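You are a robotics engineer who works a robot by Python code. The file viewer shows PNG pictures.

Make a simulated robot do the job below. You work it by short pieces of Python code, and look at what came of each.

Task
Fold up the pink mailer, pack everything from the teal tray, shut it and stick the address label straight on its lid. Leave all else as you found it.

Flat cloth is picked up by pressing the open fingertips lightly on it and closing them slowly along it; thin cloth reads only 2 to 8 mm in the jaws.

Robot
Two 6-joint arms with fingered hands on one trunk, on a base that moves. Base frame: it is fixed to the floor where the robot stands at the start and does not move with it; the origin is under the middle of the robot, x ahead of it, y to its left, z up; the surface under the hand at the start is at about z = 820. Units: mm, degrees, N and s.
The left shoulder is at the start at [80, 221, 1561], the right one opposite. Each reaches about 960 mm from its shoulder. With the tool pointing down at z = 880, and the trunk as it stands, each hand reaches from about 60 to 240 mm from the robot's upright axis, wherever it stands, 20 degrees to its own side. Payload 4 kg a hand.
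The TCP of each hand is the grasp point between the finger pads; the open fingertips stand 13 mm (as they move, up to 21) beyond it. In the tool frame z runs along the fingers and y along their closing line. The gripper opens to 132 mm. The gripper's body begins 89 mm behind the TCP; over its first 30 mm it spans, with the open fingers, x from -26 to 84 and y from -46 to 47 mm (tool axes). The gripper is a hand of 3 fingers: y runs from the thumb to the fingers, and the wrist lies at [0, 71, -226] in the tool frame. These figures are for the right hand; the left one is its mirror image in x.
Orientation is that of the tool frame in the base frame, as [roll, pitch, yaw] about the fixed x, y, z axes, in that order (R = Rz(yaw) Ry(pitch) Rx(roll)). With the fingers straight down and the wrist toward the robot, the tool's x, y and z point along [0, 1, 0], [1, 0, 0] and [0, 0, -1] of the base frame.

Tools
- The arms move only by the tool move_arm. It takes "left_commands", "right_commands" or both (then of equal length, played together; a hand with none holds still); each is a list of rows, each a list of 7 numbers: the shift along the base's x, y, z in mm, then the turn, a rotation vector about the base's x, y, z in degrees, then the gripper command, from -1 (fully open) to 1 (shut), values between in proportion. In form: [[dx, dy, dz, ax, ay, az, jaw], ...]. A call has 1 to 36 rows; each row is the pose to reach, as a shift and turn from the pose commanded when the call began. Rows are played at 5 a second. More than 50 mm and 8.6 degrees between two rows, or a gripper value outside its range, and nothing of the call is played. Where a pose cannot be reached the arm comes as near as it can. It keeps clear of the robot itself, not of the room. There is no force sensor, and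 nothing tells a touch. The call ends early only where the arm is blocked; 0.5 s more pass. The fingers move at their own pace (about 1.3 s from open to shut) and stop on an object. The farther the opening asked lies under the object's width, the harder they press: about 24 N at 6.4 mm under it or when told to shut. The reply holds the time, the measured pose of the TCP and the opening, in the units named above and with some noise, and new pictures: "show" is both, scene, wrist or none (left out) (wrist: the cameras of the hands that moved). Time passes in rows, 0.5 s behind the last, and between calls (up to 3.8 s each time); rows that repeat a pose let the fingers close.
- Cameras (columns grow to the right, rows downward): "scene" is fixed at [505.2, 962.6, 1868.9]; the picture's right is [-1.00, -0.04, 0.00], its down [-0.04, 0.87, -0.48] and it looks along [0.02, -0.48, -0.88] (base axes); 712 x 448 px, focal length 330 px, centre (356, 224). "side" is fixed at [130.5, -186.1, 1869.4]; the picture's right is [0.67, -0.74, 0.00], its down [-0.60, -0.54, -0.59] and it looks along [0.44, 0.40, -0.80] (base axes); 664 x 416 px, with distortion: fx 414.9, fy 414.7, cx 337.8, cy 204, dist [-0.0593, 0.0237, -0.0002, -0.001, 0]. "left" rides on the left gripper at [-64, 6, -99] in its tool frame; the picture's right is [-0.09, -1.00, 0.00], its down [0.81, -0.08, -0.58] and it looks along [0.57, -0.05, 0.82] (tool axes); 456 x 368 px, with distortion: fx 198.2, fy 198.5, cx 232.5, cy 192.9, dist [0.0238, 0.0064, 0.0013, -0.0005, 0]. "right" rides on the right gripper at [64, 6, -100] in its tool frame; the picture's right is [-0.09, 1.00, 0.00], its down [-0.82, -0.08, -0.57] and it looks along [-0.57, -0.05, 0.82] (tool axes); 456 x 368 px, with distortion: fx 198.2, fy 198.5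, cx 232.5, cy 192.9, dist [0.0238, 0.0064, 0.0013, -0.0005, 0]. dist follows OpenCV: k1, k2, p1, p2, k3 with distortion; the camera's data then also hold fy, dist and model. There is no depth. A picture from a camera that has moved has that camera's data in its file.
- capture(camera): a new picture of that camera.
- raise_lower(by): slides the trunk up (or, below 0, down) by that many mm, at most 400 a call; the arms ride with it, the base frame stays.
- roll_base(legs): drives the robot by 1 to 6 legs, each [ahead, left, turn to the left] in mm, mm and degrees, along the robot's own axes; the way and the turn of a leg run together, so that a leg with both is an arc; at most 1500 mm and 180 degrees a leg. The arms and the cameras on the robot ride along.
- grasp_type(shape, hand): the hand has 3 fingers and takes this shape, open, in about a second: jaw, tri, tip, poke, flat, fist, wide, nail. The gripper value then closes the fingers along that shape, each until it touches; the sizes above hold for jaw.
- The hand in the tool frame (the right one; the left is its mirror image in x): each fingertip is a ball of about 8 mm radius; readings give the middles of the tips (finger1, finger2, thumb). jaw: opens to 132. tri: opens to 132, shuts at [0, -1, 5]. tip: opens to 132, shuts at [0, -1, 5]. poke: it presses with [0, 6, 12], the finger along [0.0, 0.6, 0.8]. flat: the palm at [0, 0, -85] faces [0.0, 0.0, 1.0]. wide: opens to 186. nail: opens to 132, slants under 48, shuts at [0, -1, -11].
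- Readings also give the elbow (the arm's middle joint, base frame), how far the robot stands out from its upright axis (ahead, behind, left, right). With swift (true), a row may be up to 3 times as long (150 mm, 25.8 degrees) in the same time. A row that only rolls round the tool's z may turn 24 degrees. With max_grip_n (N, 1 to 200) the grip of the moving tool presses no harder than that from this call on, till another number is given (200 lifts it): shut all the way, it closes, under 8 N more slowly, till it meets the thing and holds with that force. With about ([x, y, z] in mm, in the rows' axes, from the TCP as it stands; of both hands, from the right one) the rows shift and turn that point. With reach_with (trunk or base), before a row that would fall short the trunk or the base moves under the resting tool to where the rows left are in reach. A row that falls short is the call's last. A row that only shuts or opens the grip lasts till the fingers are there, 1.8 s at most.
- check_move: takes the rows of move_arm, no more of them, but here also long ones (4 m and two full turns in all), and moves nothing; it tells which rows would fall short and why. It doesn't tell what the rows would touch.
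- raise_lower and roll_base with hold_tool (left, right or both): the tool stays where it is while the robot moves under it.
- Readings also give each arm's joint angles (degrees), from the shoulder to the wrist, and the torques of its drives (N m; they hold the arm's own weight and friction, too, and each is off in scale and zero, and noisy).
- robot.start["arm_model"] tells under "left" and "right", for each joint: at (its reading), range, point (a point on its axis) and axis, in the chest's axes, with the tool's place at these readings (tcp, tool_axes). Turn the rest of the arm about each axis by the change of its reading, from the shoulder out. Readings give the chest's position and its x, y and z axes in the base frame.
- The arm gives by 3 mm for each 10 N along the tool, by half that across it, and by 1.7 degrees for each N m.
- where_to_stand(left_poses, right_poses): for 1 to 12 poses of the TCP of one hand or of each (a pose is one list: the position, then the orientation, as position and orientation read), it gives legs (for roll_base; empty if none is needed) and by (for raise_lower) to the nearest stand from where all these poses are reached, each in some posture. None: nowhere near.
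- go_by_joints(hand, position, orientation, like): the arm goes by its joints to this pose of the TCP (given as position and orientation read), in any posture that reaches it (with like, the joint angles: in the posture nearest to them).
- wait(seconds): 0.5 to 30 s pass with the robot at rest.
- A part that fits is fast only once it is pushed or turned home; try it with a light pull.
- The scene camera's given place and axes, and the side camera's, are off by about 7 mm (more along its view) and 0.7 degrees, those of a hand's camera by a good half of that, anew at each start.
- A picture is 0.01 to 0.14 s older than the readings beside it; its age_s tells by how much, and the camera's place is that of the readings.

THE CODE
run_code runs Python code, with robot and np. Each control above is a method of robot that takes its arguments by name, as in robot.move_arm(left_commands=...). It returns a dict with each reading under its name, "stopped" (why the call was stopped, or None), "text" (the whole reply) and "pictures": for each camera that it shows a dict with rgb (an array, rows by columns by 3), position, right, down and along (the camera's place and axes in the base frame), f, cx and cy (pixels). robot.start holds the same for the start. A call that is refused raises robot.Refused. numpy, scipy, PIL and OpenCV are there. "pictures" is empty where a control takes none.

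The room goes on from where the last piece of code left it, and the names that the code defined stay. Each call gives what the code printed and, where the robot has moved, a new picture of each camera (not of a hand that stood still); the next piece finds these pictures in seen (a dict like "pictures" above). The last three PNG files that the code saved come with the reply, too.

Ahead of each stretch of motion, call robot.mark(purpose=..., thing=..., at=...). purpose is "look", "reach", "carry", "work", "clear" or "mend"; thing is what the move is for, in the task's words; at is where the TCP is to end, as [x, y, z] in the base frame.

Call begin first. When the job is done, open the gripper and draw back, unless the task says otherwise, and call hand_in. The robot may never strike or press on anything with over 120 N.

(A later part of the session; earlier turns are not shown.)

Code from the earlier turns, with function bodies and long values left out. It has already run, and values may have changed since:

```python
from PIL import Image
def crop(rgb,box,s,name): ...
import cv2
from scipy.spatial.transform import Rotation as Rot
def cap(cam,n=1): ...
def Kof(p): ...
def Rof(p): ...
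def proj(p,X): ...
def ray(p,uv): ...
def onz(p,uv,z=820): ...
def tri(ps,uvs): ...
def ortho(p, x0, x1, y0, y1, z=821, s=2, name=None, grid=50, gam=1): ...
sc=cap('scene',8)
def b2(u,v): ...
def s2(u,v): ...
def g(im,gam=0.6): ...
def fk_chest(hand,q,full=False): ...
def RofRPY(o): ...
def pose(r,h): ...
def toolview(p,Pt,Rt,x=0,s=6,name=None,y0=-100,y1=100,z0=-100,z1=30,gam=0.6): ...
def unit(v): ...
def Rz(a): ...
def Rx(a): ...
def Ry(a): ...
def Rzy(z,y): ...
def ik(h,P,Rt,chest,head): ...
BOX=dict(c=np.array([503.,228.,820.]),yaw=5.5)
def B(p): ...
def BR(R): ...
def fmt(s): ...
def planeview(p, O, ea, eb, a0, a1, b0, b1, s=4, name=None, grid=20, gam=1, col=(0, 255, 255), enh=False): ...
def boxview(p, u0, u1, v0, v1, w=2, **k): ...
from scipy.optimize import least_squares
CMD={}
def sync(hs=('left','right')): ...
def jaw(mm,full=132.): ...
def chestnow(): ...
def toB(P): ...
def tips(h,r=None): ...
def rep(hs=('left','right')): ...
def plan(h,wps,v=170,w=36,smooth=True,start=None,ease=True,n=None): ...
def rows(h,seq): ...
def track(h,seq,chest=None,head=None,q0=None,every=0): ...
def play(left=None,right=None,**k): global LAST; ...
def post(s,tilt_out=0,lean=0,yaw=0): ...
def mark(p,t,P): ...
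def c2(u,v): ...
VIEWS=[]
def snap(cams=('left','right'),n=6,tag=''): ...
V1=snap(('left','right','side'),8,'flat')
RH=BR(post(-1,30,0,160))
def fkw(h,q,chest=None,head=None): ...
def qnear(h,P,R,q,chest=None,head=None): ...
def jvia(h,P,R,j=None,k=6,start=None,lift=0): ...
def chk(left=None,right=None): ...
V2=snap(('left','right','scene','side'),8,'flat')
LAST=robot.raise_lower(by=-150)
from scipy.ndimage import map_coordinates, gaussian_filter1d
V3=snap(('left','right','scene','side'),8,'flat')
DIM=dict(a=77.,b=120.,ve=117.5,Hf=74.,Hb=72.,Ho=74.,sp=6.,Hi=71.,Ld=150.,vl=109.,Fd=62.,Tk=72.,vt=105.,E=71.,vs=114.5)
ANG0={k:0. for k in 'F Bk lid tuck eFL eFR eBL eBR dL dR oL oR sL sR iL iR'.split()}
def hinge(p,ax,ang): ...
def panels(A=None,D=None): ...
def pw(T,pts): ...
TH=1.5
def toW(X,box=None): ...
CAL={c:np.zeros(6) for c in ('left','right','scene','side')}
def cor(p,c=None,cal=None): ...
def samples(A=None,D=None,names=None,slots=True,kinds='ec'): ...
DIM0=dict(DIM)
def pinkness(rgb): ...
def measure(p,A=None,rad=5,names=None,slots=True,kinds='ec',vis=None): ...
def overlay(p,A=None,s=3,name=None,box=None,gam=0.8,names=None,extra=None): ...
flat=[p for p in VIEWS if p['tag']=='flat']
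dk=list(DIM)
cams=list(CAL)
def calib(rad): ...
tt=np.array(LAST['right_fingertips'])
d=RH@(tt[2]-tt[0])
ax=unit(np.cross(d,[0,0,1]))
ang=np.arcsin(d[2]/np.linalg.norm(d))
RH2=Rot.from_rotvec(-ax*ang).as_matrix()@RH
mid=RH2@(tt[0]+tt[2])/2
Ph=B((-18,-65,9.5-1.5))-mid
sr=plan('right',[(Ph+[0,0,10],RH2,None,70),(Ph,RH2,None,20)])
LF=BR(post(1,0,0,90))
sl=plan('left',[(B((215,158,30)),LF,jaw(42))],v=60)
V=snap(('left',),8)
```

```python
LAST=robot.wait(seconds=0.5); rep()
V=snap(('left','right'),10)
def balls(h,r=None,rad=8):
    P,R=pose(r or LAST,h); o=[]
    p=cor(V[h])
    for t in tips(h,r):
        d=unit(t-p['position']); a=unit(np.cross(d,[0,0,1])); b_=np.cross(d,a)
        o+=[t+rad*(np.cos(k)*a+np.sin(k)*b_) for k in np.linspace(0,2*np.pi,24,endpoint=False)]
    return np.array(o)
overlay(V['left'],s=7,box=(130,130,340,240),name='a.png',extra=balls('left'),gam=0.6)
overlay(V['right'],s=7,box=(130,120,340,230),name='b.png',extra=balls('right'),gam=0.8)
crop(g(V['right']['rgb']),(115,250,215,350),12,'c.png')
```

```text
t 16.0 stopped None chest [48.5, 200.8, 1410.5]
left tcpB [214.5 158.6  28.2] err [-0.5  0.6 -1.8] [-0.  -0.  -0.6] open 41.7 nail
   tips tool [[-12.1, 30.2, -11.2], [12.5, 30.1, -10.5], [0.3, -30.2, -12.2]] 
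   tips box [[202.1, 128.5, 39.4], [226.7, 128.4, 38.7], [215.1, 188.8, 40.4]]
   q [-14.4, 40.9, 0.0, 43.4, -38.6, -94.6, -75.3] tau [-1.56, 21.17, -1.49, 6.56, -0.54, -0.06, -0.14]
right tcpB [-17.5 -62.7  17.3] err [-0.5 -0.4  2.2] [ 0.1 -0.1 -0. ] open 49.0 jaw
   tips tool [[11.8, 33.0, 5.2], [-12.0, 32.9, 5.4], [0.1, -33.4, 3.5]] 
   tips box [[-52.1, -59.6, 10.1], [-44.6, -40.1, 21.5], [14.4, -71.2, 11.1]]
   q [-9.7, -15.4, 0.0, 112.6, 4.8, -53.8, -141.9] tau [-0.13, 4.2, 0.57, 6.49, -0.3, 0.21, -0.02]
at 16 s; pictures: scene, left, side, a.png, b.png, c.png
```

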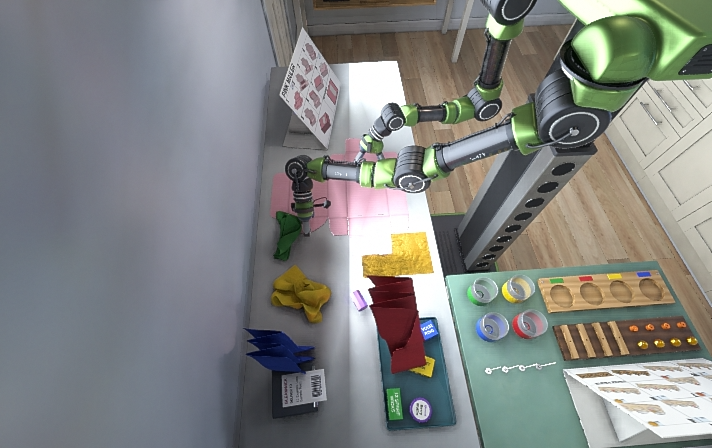

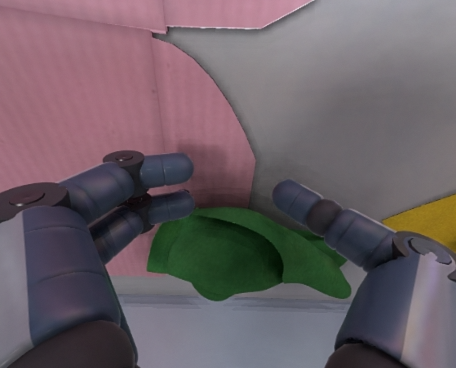

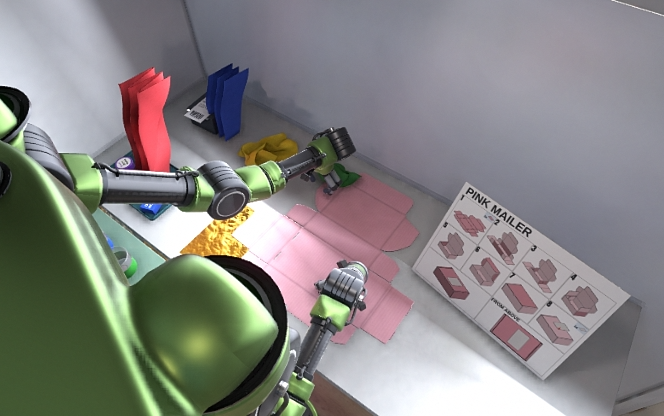

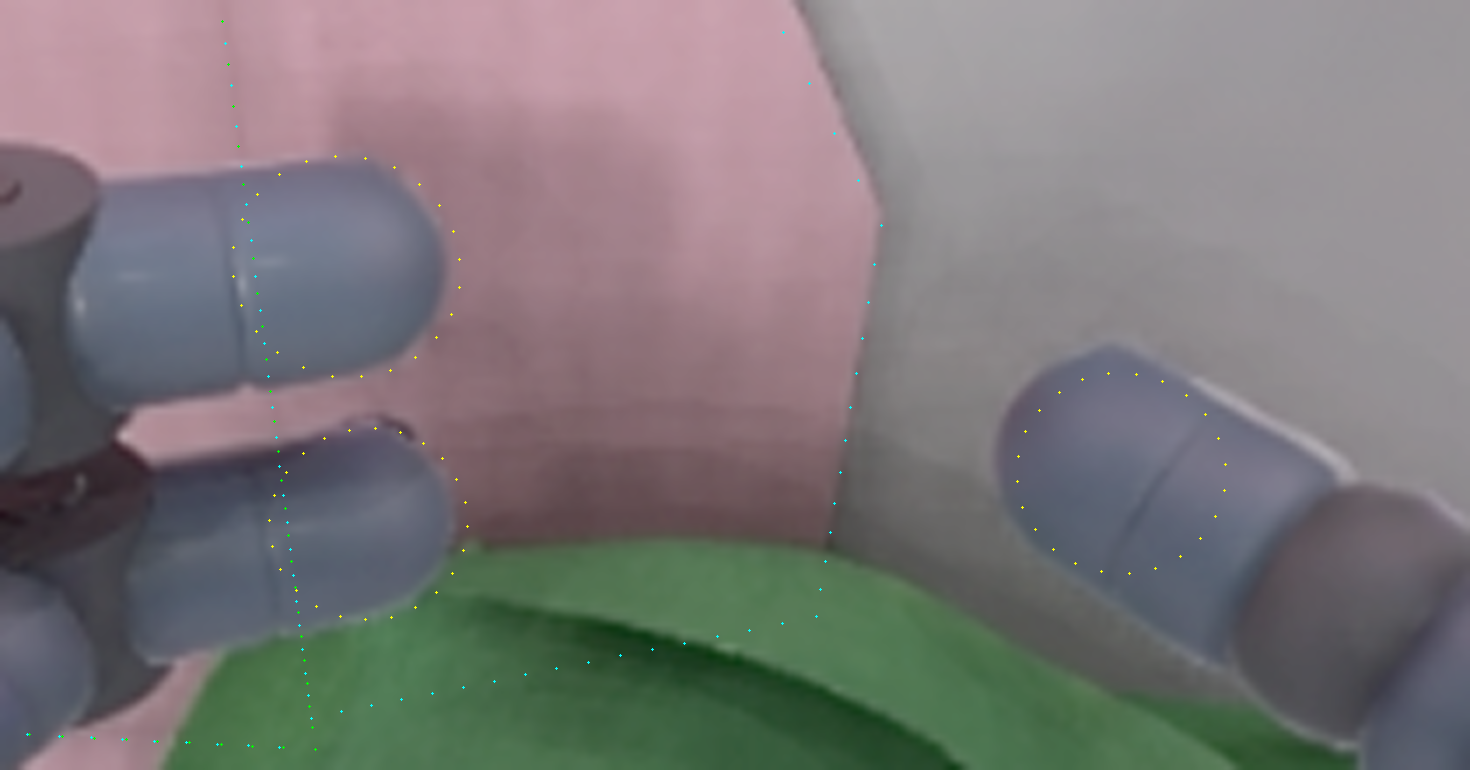

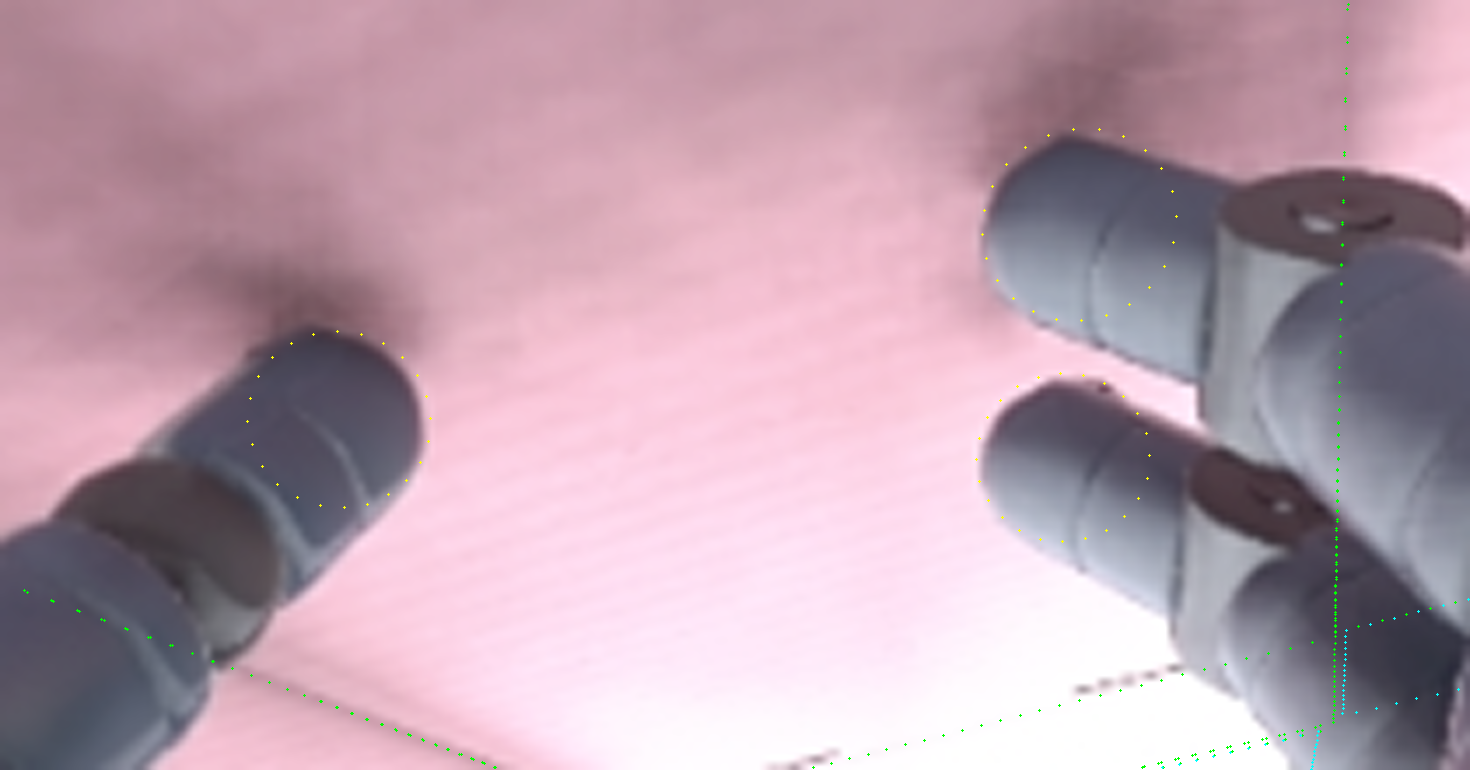

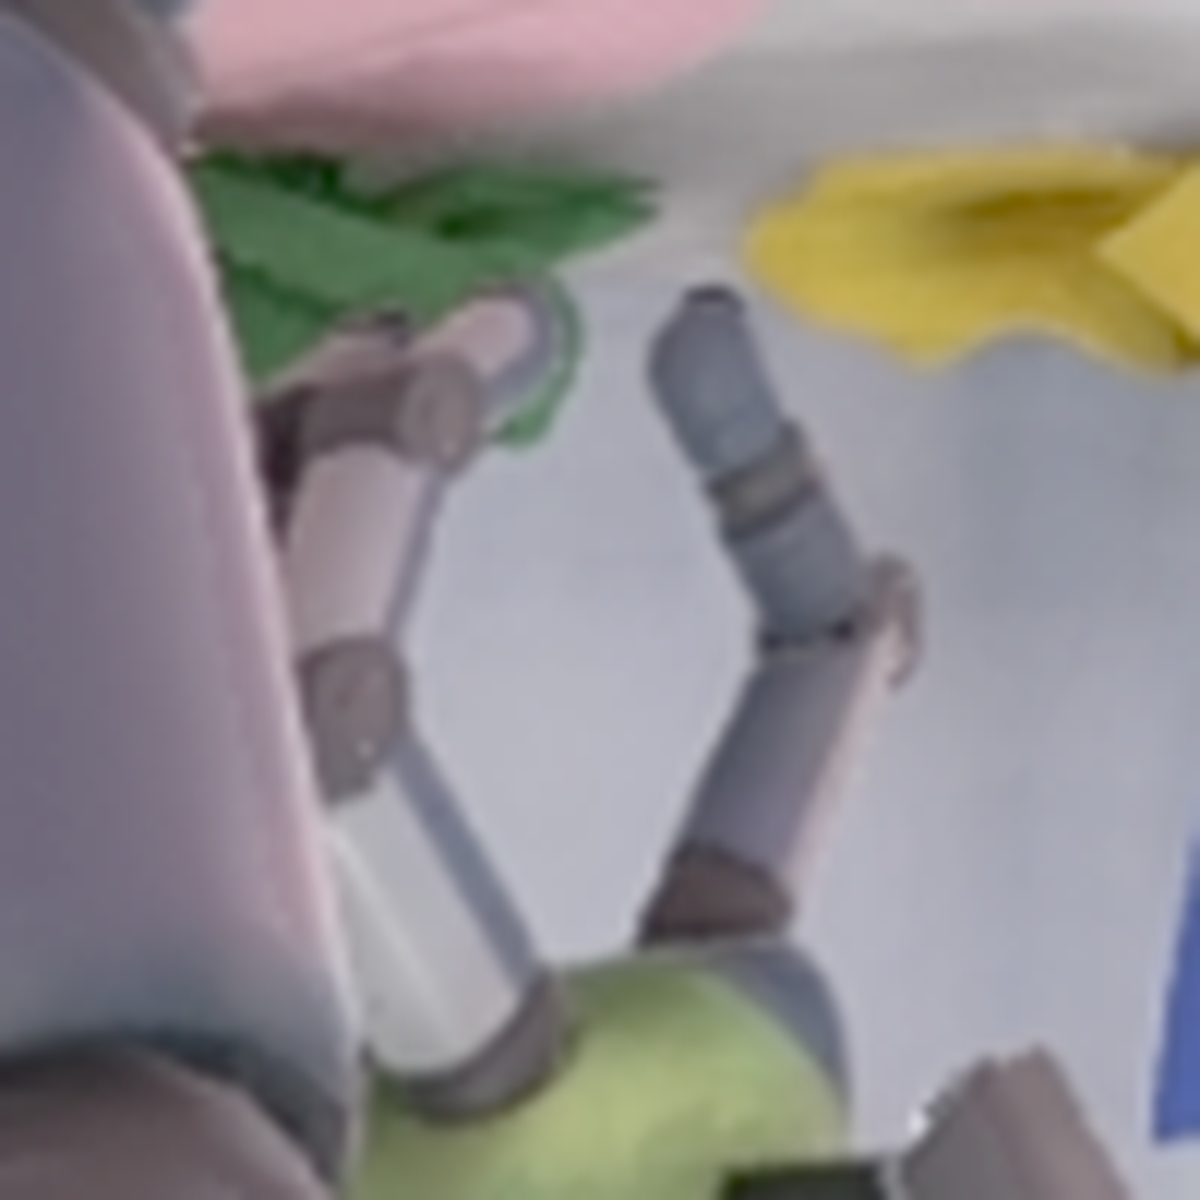

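```python
TN=np.array(LAST['left_fingertips']); th=TN[2]
def off(h): return pose(LAST,h)[0]-CMD[h][0]
oL=off('left')
R1=BR(post(1,10,0,90))
P1=B((221,186,7.5))-R1@th-oL
sl=plan('left',[(P1+[0,0,8],R1,None,60),(P1,R1,None,15)],w=20)
mark('reach','pink mailer',P1); play(sl); rep()
V=snap(('left','right'),8)
overlay(V['left'],s=7,box=(130,130,340,240),name='a.png',extra=balls('left'),gam=0.6)
crop(g(V['right']['rgb']),(115,230,215,330),12,'c.png')
```

```text
t 17.8 stopped None chest [48.3, 200.3, 1411.0]
left tcpB [223.3 153.9   1.4] err [ 2.1  0.3 -1.1] [ 0.1  0.3 -0.5] open 42.1 nail
   tips tool [[-12.2, 29.6, -10.2], [12.0, 28.3, -11.4], [0.3, -30.2, -12.2]] 
   tips box [[211.0, 126.6, 16.6], [235.2, 127.8, 17.5], [223.9, 185.7, 8.3]]
   q [-11.1, 42.5, 0.0, 37.1, -29.5, -86.5, -75.5] tau [-1.64, 21.34, -1.43, 6.5, -0.42, -0.01, -0.11]
right tcpB [-17.8 -62.5  17.3] err [-0.8 -0.3  2.2] [ 0.1 -0.1 -0. ] open 49.5 jaw
   tips tool [[11.8, 33.0, 5.2], [-12.0, 32.9, 5.4], [-0.1, -34.2, 3.8]] 
   tips box [[-52.4, -59.5, 10.1], [-44.8, -40.0, 21.5], [14.9, -71.0, 10.9]]
   q [-9.7, -15.4, 0.0, 112.6, 4.8, -53.9, -141.9] tau [-0.19, 4.65, 0.2, 6.27, -0.29, 0.47, -0.1]
at 18 s; pictures: scene, left, side, a.png, c.png
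```

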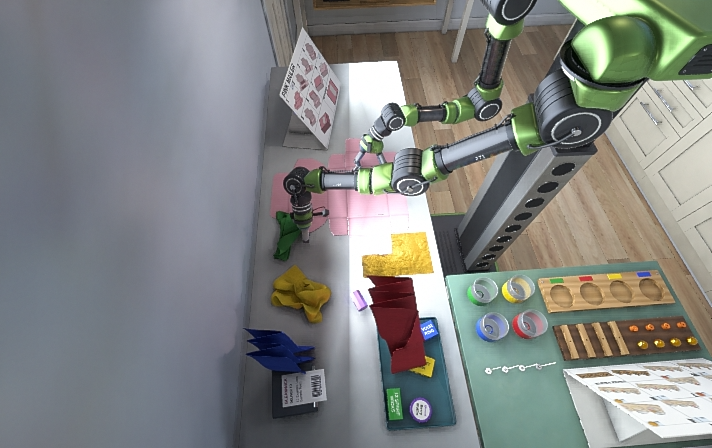

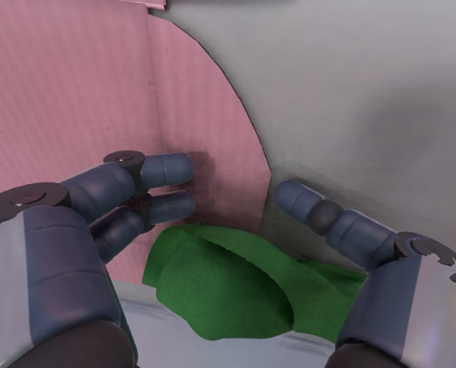

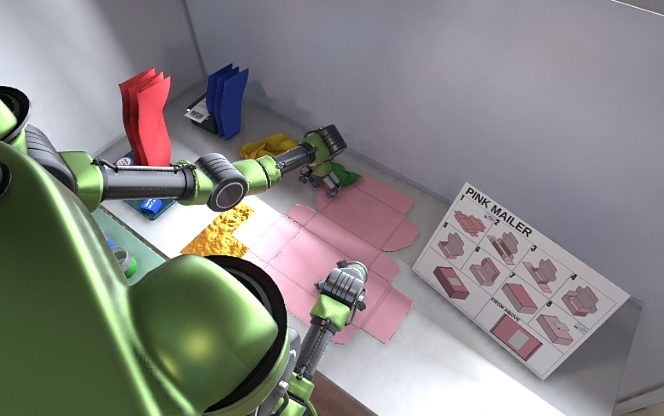

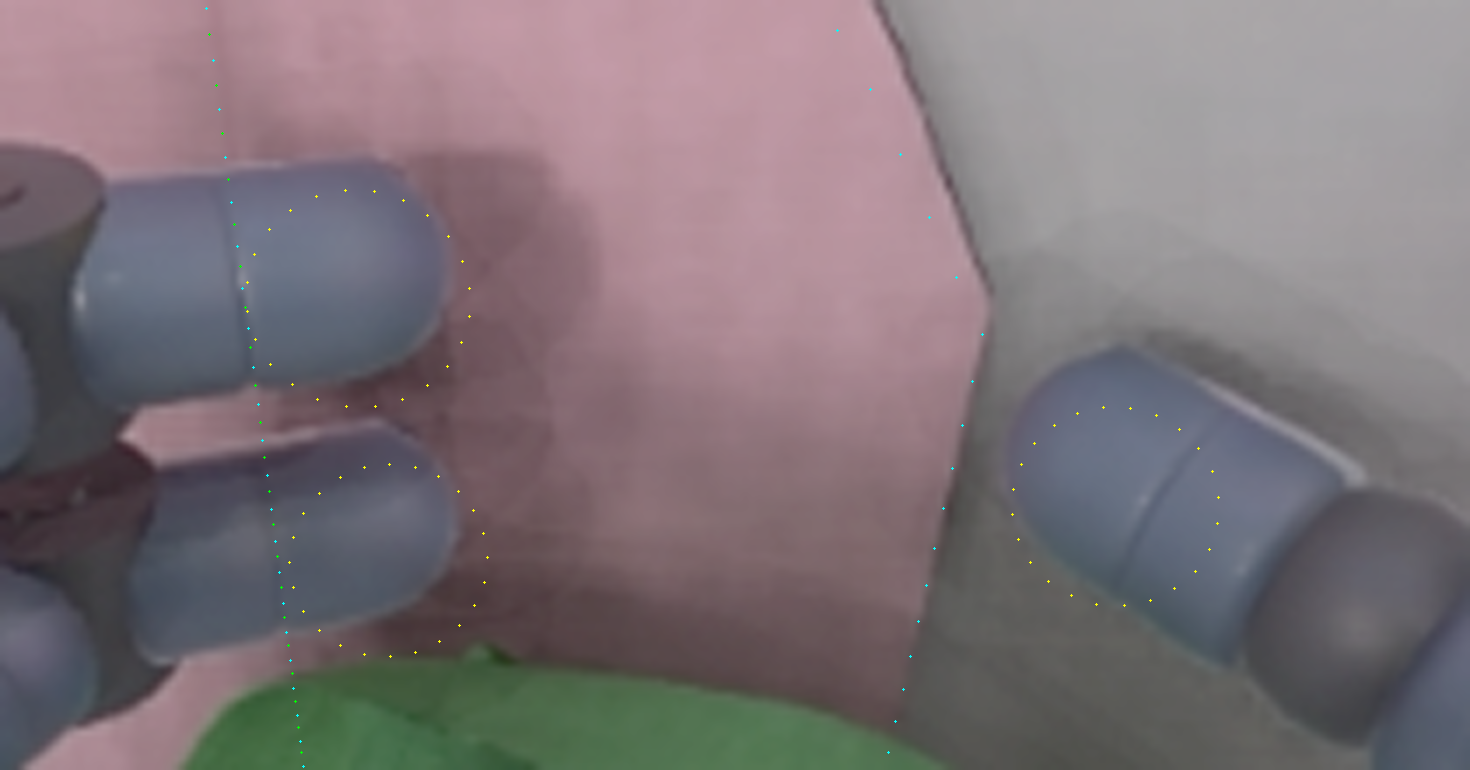

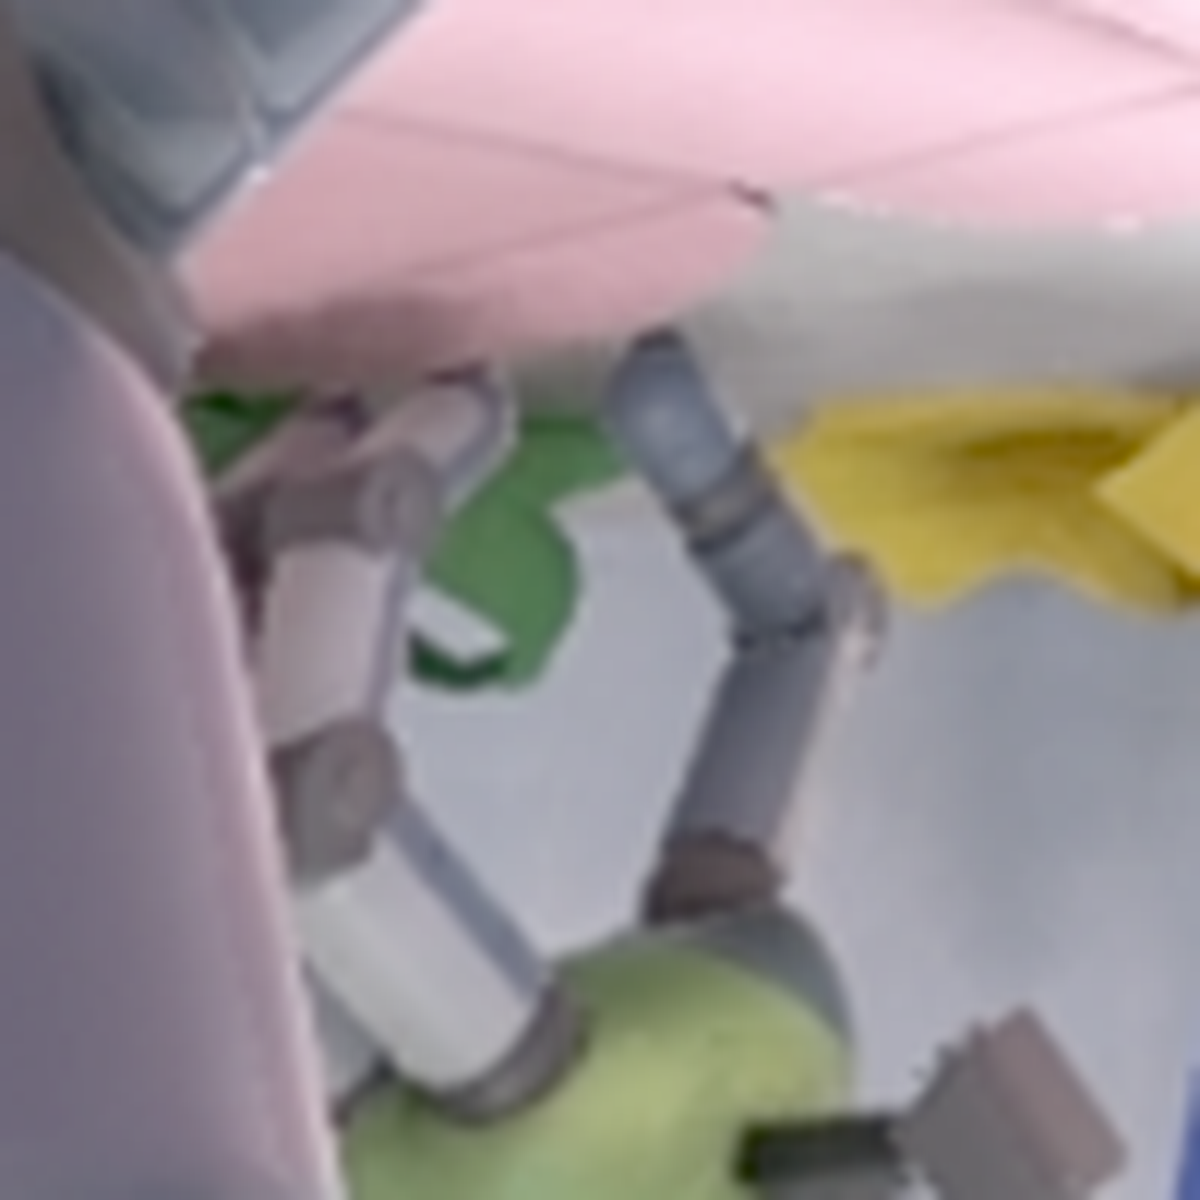

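```python
CT={'left':(np.array([-64,6,-99.]),None),'right':(np.array([64,6,-100.]),None)}
for h in ('left','right'):
    ps=[];Rs=[]
    for rr_ in [robot.start]:
        P,R=pose(rr_,h); p=rr_['pictures'][h]; print(h,(p['position']-P)@R)
        CT[h]=((p['position']-P)@R,Rot.from_matrix(Rof(p)@R).as_matrix())
def campose(h,p=None):
    p=p or robot.capture(camera=h)['pictures'][h]
    R=Rot.from_matrix(Rof(p).T).as_matrix()@CT[h][1]; return np.array(p['position'])-R@CT[h][0],R
for h in ('left','right'):
    for i in range(4):
        P,R=campose(h); print(h,toB(P),Rot.from_matrix(R@CMD[h][1].T).as_rotvec(degrees=True),'cmd',toB(CMD[h][0]))
print(toB(campose('left',seen['left'])[0]))
print(robot.capture(camera='left')['text'],robot.capture(camera='left')['taken'])
```

```text
left [-65.23   4.97 -99.33]
right [  62.93    7.93 -100.02]
left [221.47 152.37   1.96] [ 0.13  0.41 -0.34] cmd [221.23 153.53   2.5 ]
left [221.47 152.37   1.96] [ 0.13  0.41 -0.34] cmd [221.23 153.53   2.5 ]
left [221.47 152.37   1.96] [ 0.13  0.41 -0.34] cmd [221.23 153.53   2.5 ]
left [221.47 152.37   1.96] [ 0.13  0.41 -0.34] cmd [221.23 153.53   2.5 ]
right [-15.82 -64.89  15.56] [ 0.18 -0.08 -0.09] cmd [-16.99 -62.27  15.13]
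right [-15.82 -64.89  15.56] [ 0.18 -0.08 -0.09] cmd [-16.99 -62.27  15.13]
right [-15.82 -64.89  15.56] [ 0.18 -0.08 -0.09] cmd [-16.99 -62.27  15.13]
right [-15.82 -64.89  15.56] [ 0.18 -0.08 -0.09] cmd [-16.99 -62.27  15.13]
[221.47 152.37   1.96]
taken
at 18 s; pictures: none, as the robot has not moved
```

```python
def dB(d): return Rz(BOX['yaw'])@np.array(d,float)
P=CMD['left'][0]
sl=plan('left',[(P+dB((0,-2,-2)),None,None,15),(P+dB((0,-12,-2)),None,None,15)],ease=False)
mark('work','pink mailer',sl[-1][0]); play(sl); rep()
V=snap(('left','right'),8)
overlay(V['left'],s=5,box=(100,0,360,240),name='a.png',gam=0.6)
crop(g(V['right']['rgb']),(115,230,215,330),12,'c.png')
```

```text
t 19.2 stopped None chest [48.1, 200.4, 1411.0]
left tcpB [220.1 144.2   1. ] err [-1.1  2.7  0.5] [ 0.2  0.2 -0.5] open 43.3 nail
   tips tool [[-12.2, 29.6, -10.2], [12.0, 28.3, -11.4], [0.2, -30.8, -12.0]] 
   tips box [[207.7, 116.9, 16.2], [231.9, 118.2, 17.0], [220.6, 176.6, 7.6]]
   q [-12.1, 43.2, 0.0, 35.8, -29.5, -86.4, -74.2] tau [-2.94, 20.11, -1.46, 5.4, 0.24, -0.01, -0.15]
right tcpB [-17.5 -61.9  16.9] err [-0.5  0.3  1.8] [ 0.1 -0.1 -0. ] open 50.9 jaw
   tips tool [[11.8, 33.0, 5.2], [-12.0, 32.9, 5.4], [-0.4, -35.5, 4.3]] 
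   tips box [[-52.1, -58.9, 9.7], [-44.6, -39.4, 21.1], [16.5, -70.4, 10.1]]
   q [-9.7, -15.4, 0.0, 112.6, 4.8, -53.8, -141.9] tau [0.23, 4.62, 0.44, 6.44, -0.13, 0.27, 0.05]
at 19 s; pictures: scene, left, side, a.png, c.png
```

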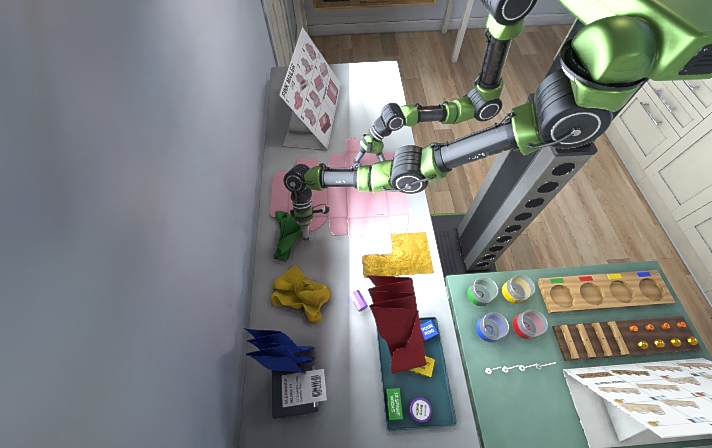

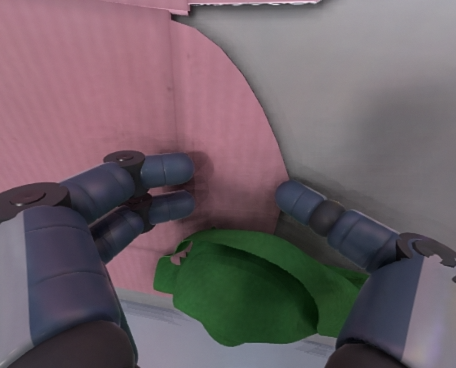

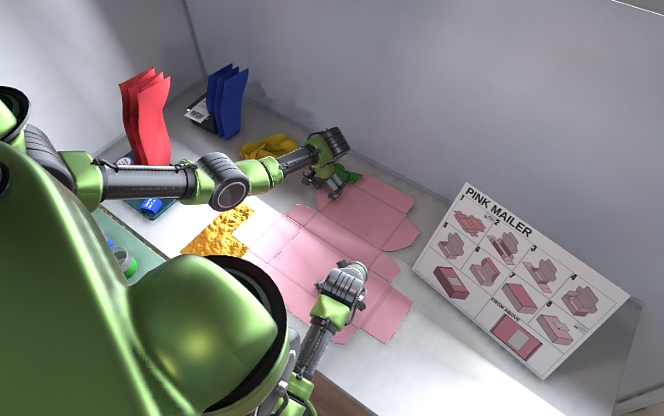

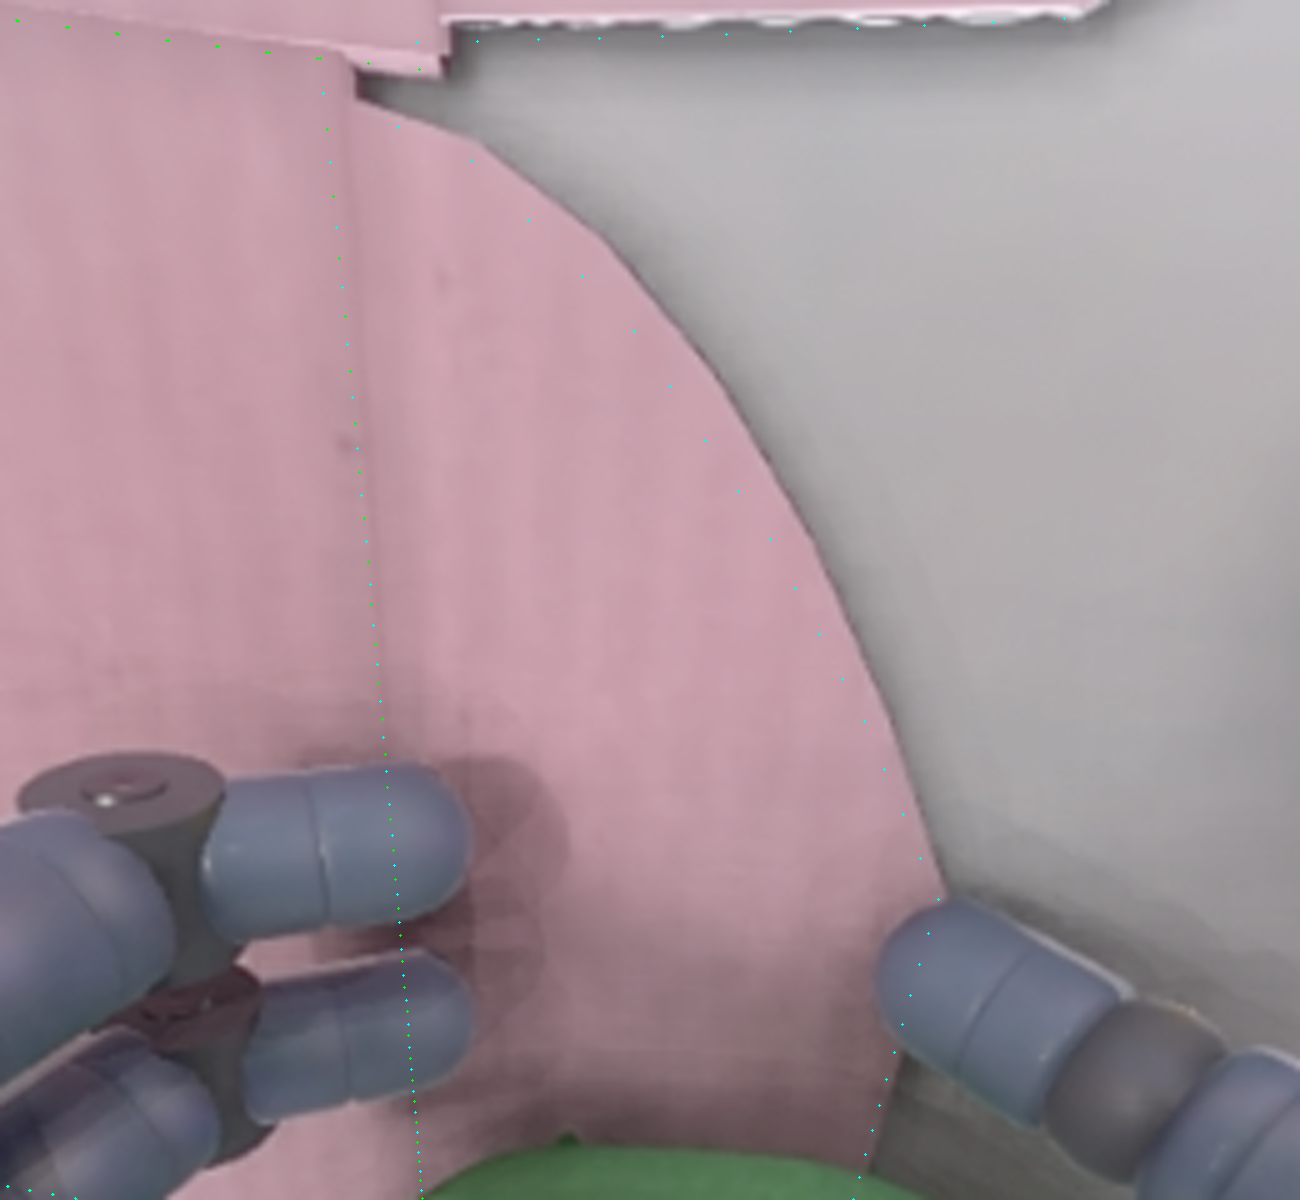

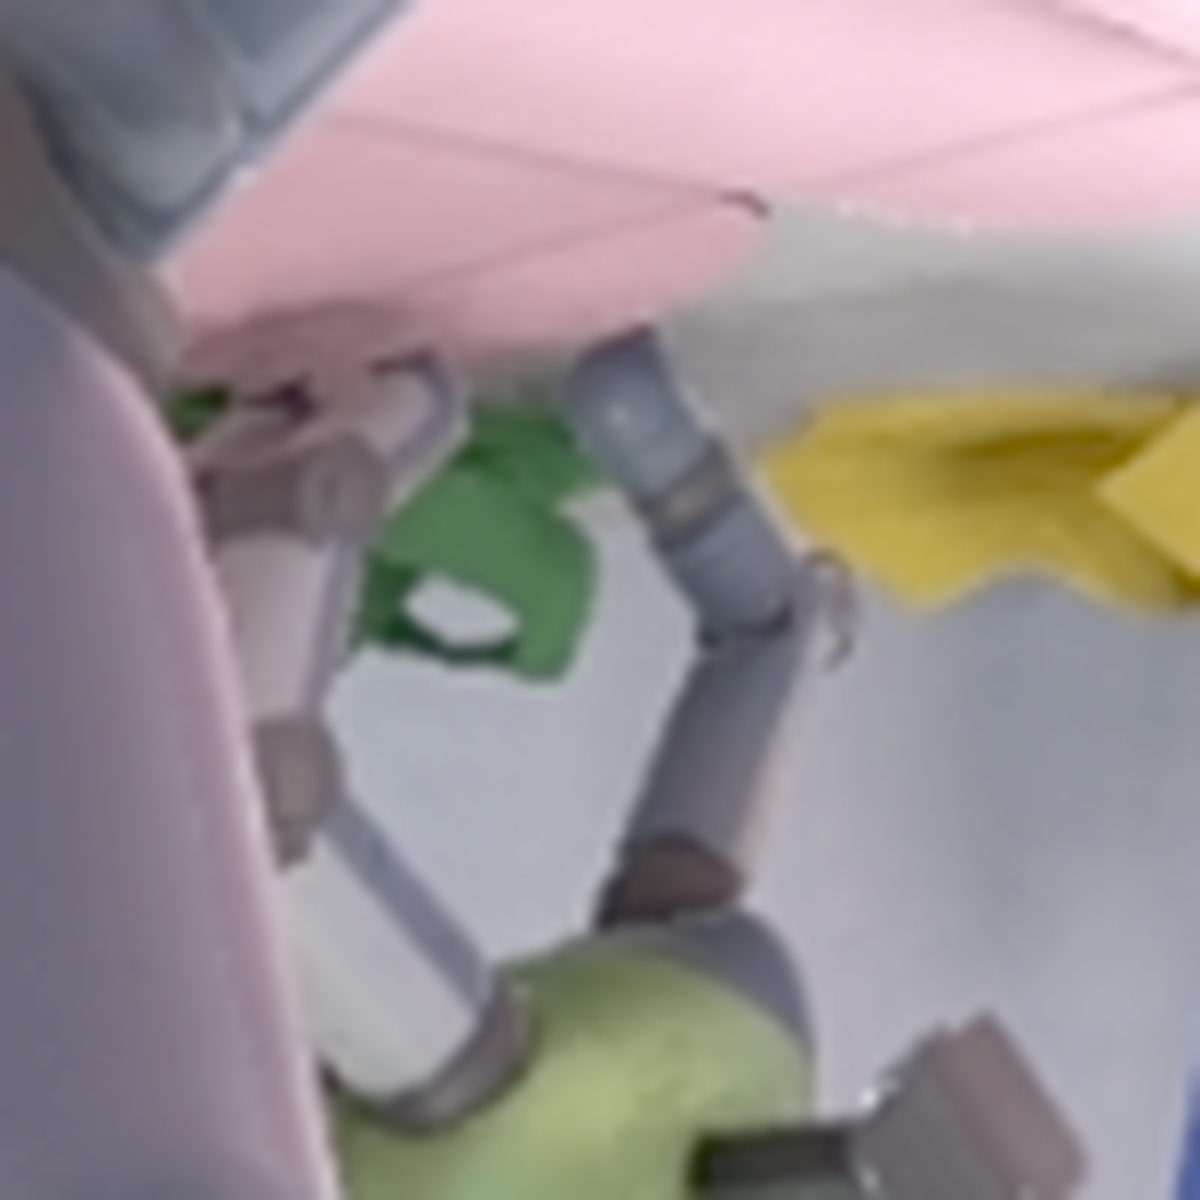

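```python
sc2=cap('scene',8); sd2=cap('side',8)
def pair(ps,box,s,gam=0.7): return np.hstack([cv2.resize(g(p['rgb'],gam)[box[1]:box[3],box[0]:box[2]],None,fx=s,fy=s,interpolation=cv2.INTER_CUBIC) for p in ps])
Image.fromarray(pair([sc,V2['scene'],V3['scene'],sc2],(260,195,315,275),7)).save('a.png')
Image.fromarray(pair([V1['side'],V2['side'],V3['side'],sd2],(300,140,375,200),5)).save('b.png')
Image.fromarray(pair([VIEWS[-4],V['left']],(130,200,370,368),3.2)).save('c.png')
```

```text
at 19 s; pictures: a.png, b.png, c.png
```

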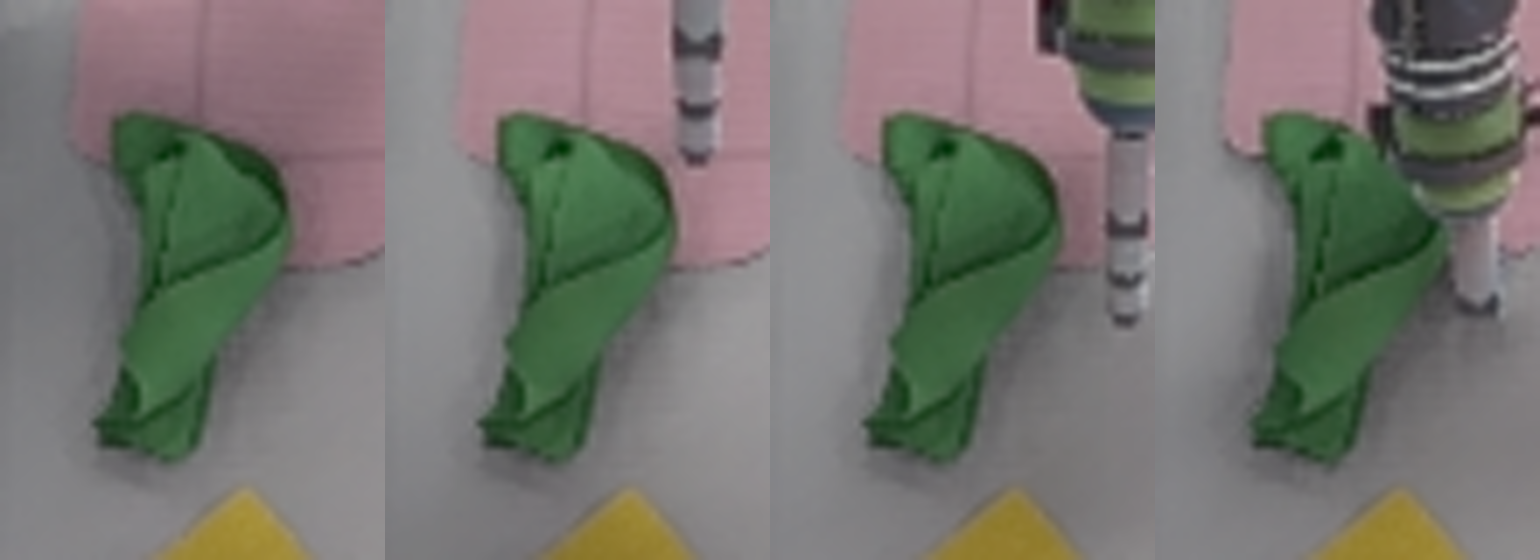

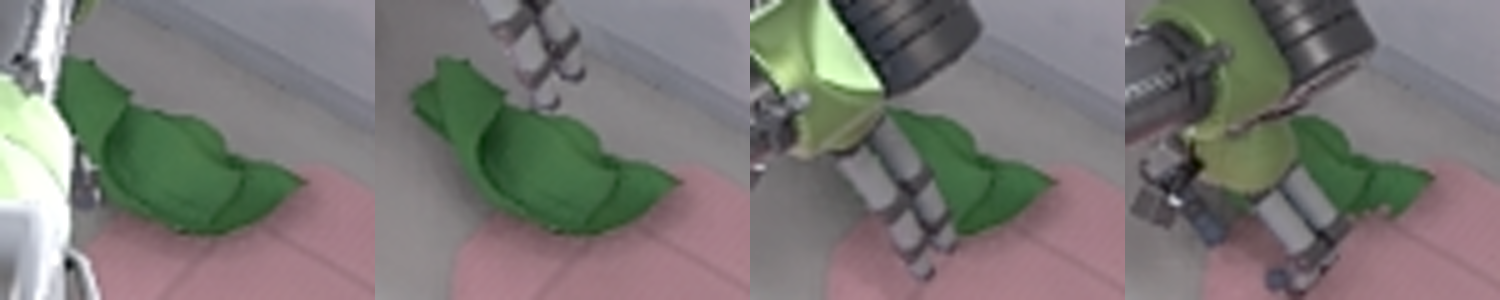

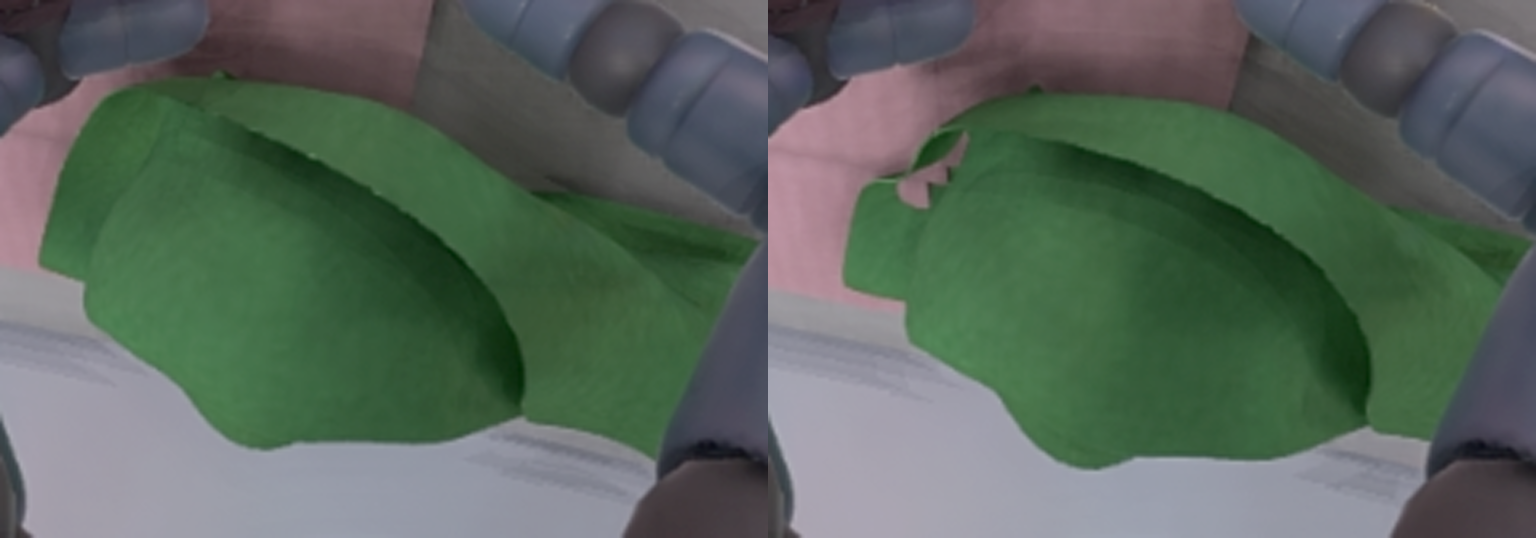

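```python
P=CMD['left'][0]
sl=plan('left',[(P+dB((0,-2.5,0.5)),None,None,12),(P+dB((0,-4,8)),None,None,20),(P+dB((0,-6.5,18)),None,None,25)],ease=False)
mark('work','pink mailer',sl[-1][0]); play(sl); rep()
V=snap(('left','right'),8)
overlay(V['left'],s=3,name='a.png',gam=0.6)
crop(g(V['right']['rgb']),(100,200,260,340),8,'c.png')
```

```text
t 21.1 stopped None chest [48.7, 200.1, 1411.0]
left tcpB [221.  135.2  17. ] err [-0.3  0.2 -1.5] [-0.   0.3 -0.6] open 42.2 nail
   tips tool [[-12.2, 29.6, -10.2], [12.0, 28.3, -11.4], [0.0, -30.9, -12.5]] 
   tips box [[208.6, 107.9, 32.3], [232.8, 109.2, 33.1], [221.3, 167.8, 24.0]]
   q [-12.8, 42.1, 0.0, 40.6, -29.2, -90.1, -75.6] tau [-1.12, 21.7, -1.35, 6.63, -0.35, -0.13, -0.22]
right tcpB [-16.8 -64.3  16.8] err [ 0.2 -2.1  1.7] [ 0.1 -0.1 -0. ] open 50.7 jaw
   tips tool [[11.8, 33.0, 5.2], [-12.0, 32.9, 5.4], [-0.4, -35.5, 4.3]] 
   tips box [[-51.3, -61.3, 9.6], [-43.8, -41.8, 21.0], [17.3, -72.8, 10.0]]
   q [-9.6, -15.3, 0.0, 112.6, 4.8, -53.8, -142.0] tau [-0.71, 4.45, 0.23, 6.26, -0.09, 0.14, 0.04]
at 21 s; pictures: scene, left, side, a.png, c.png
```

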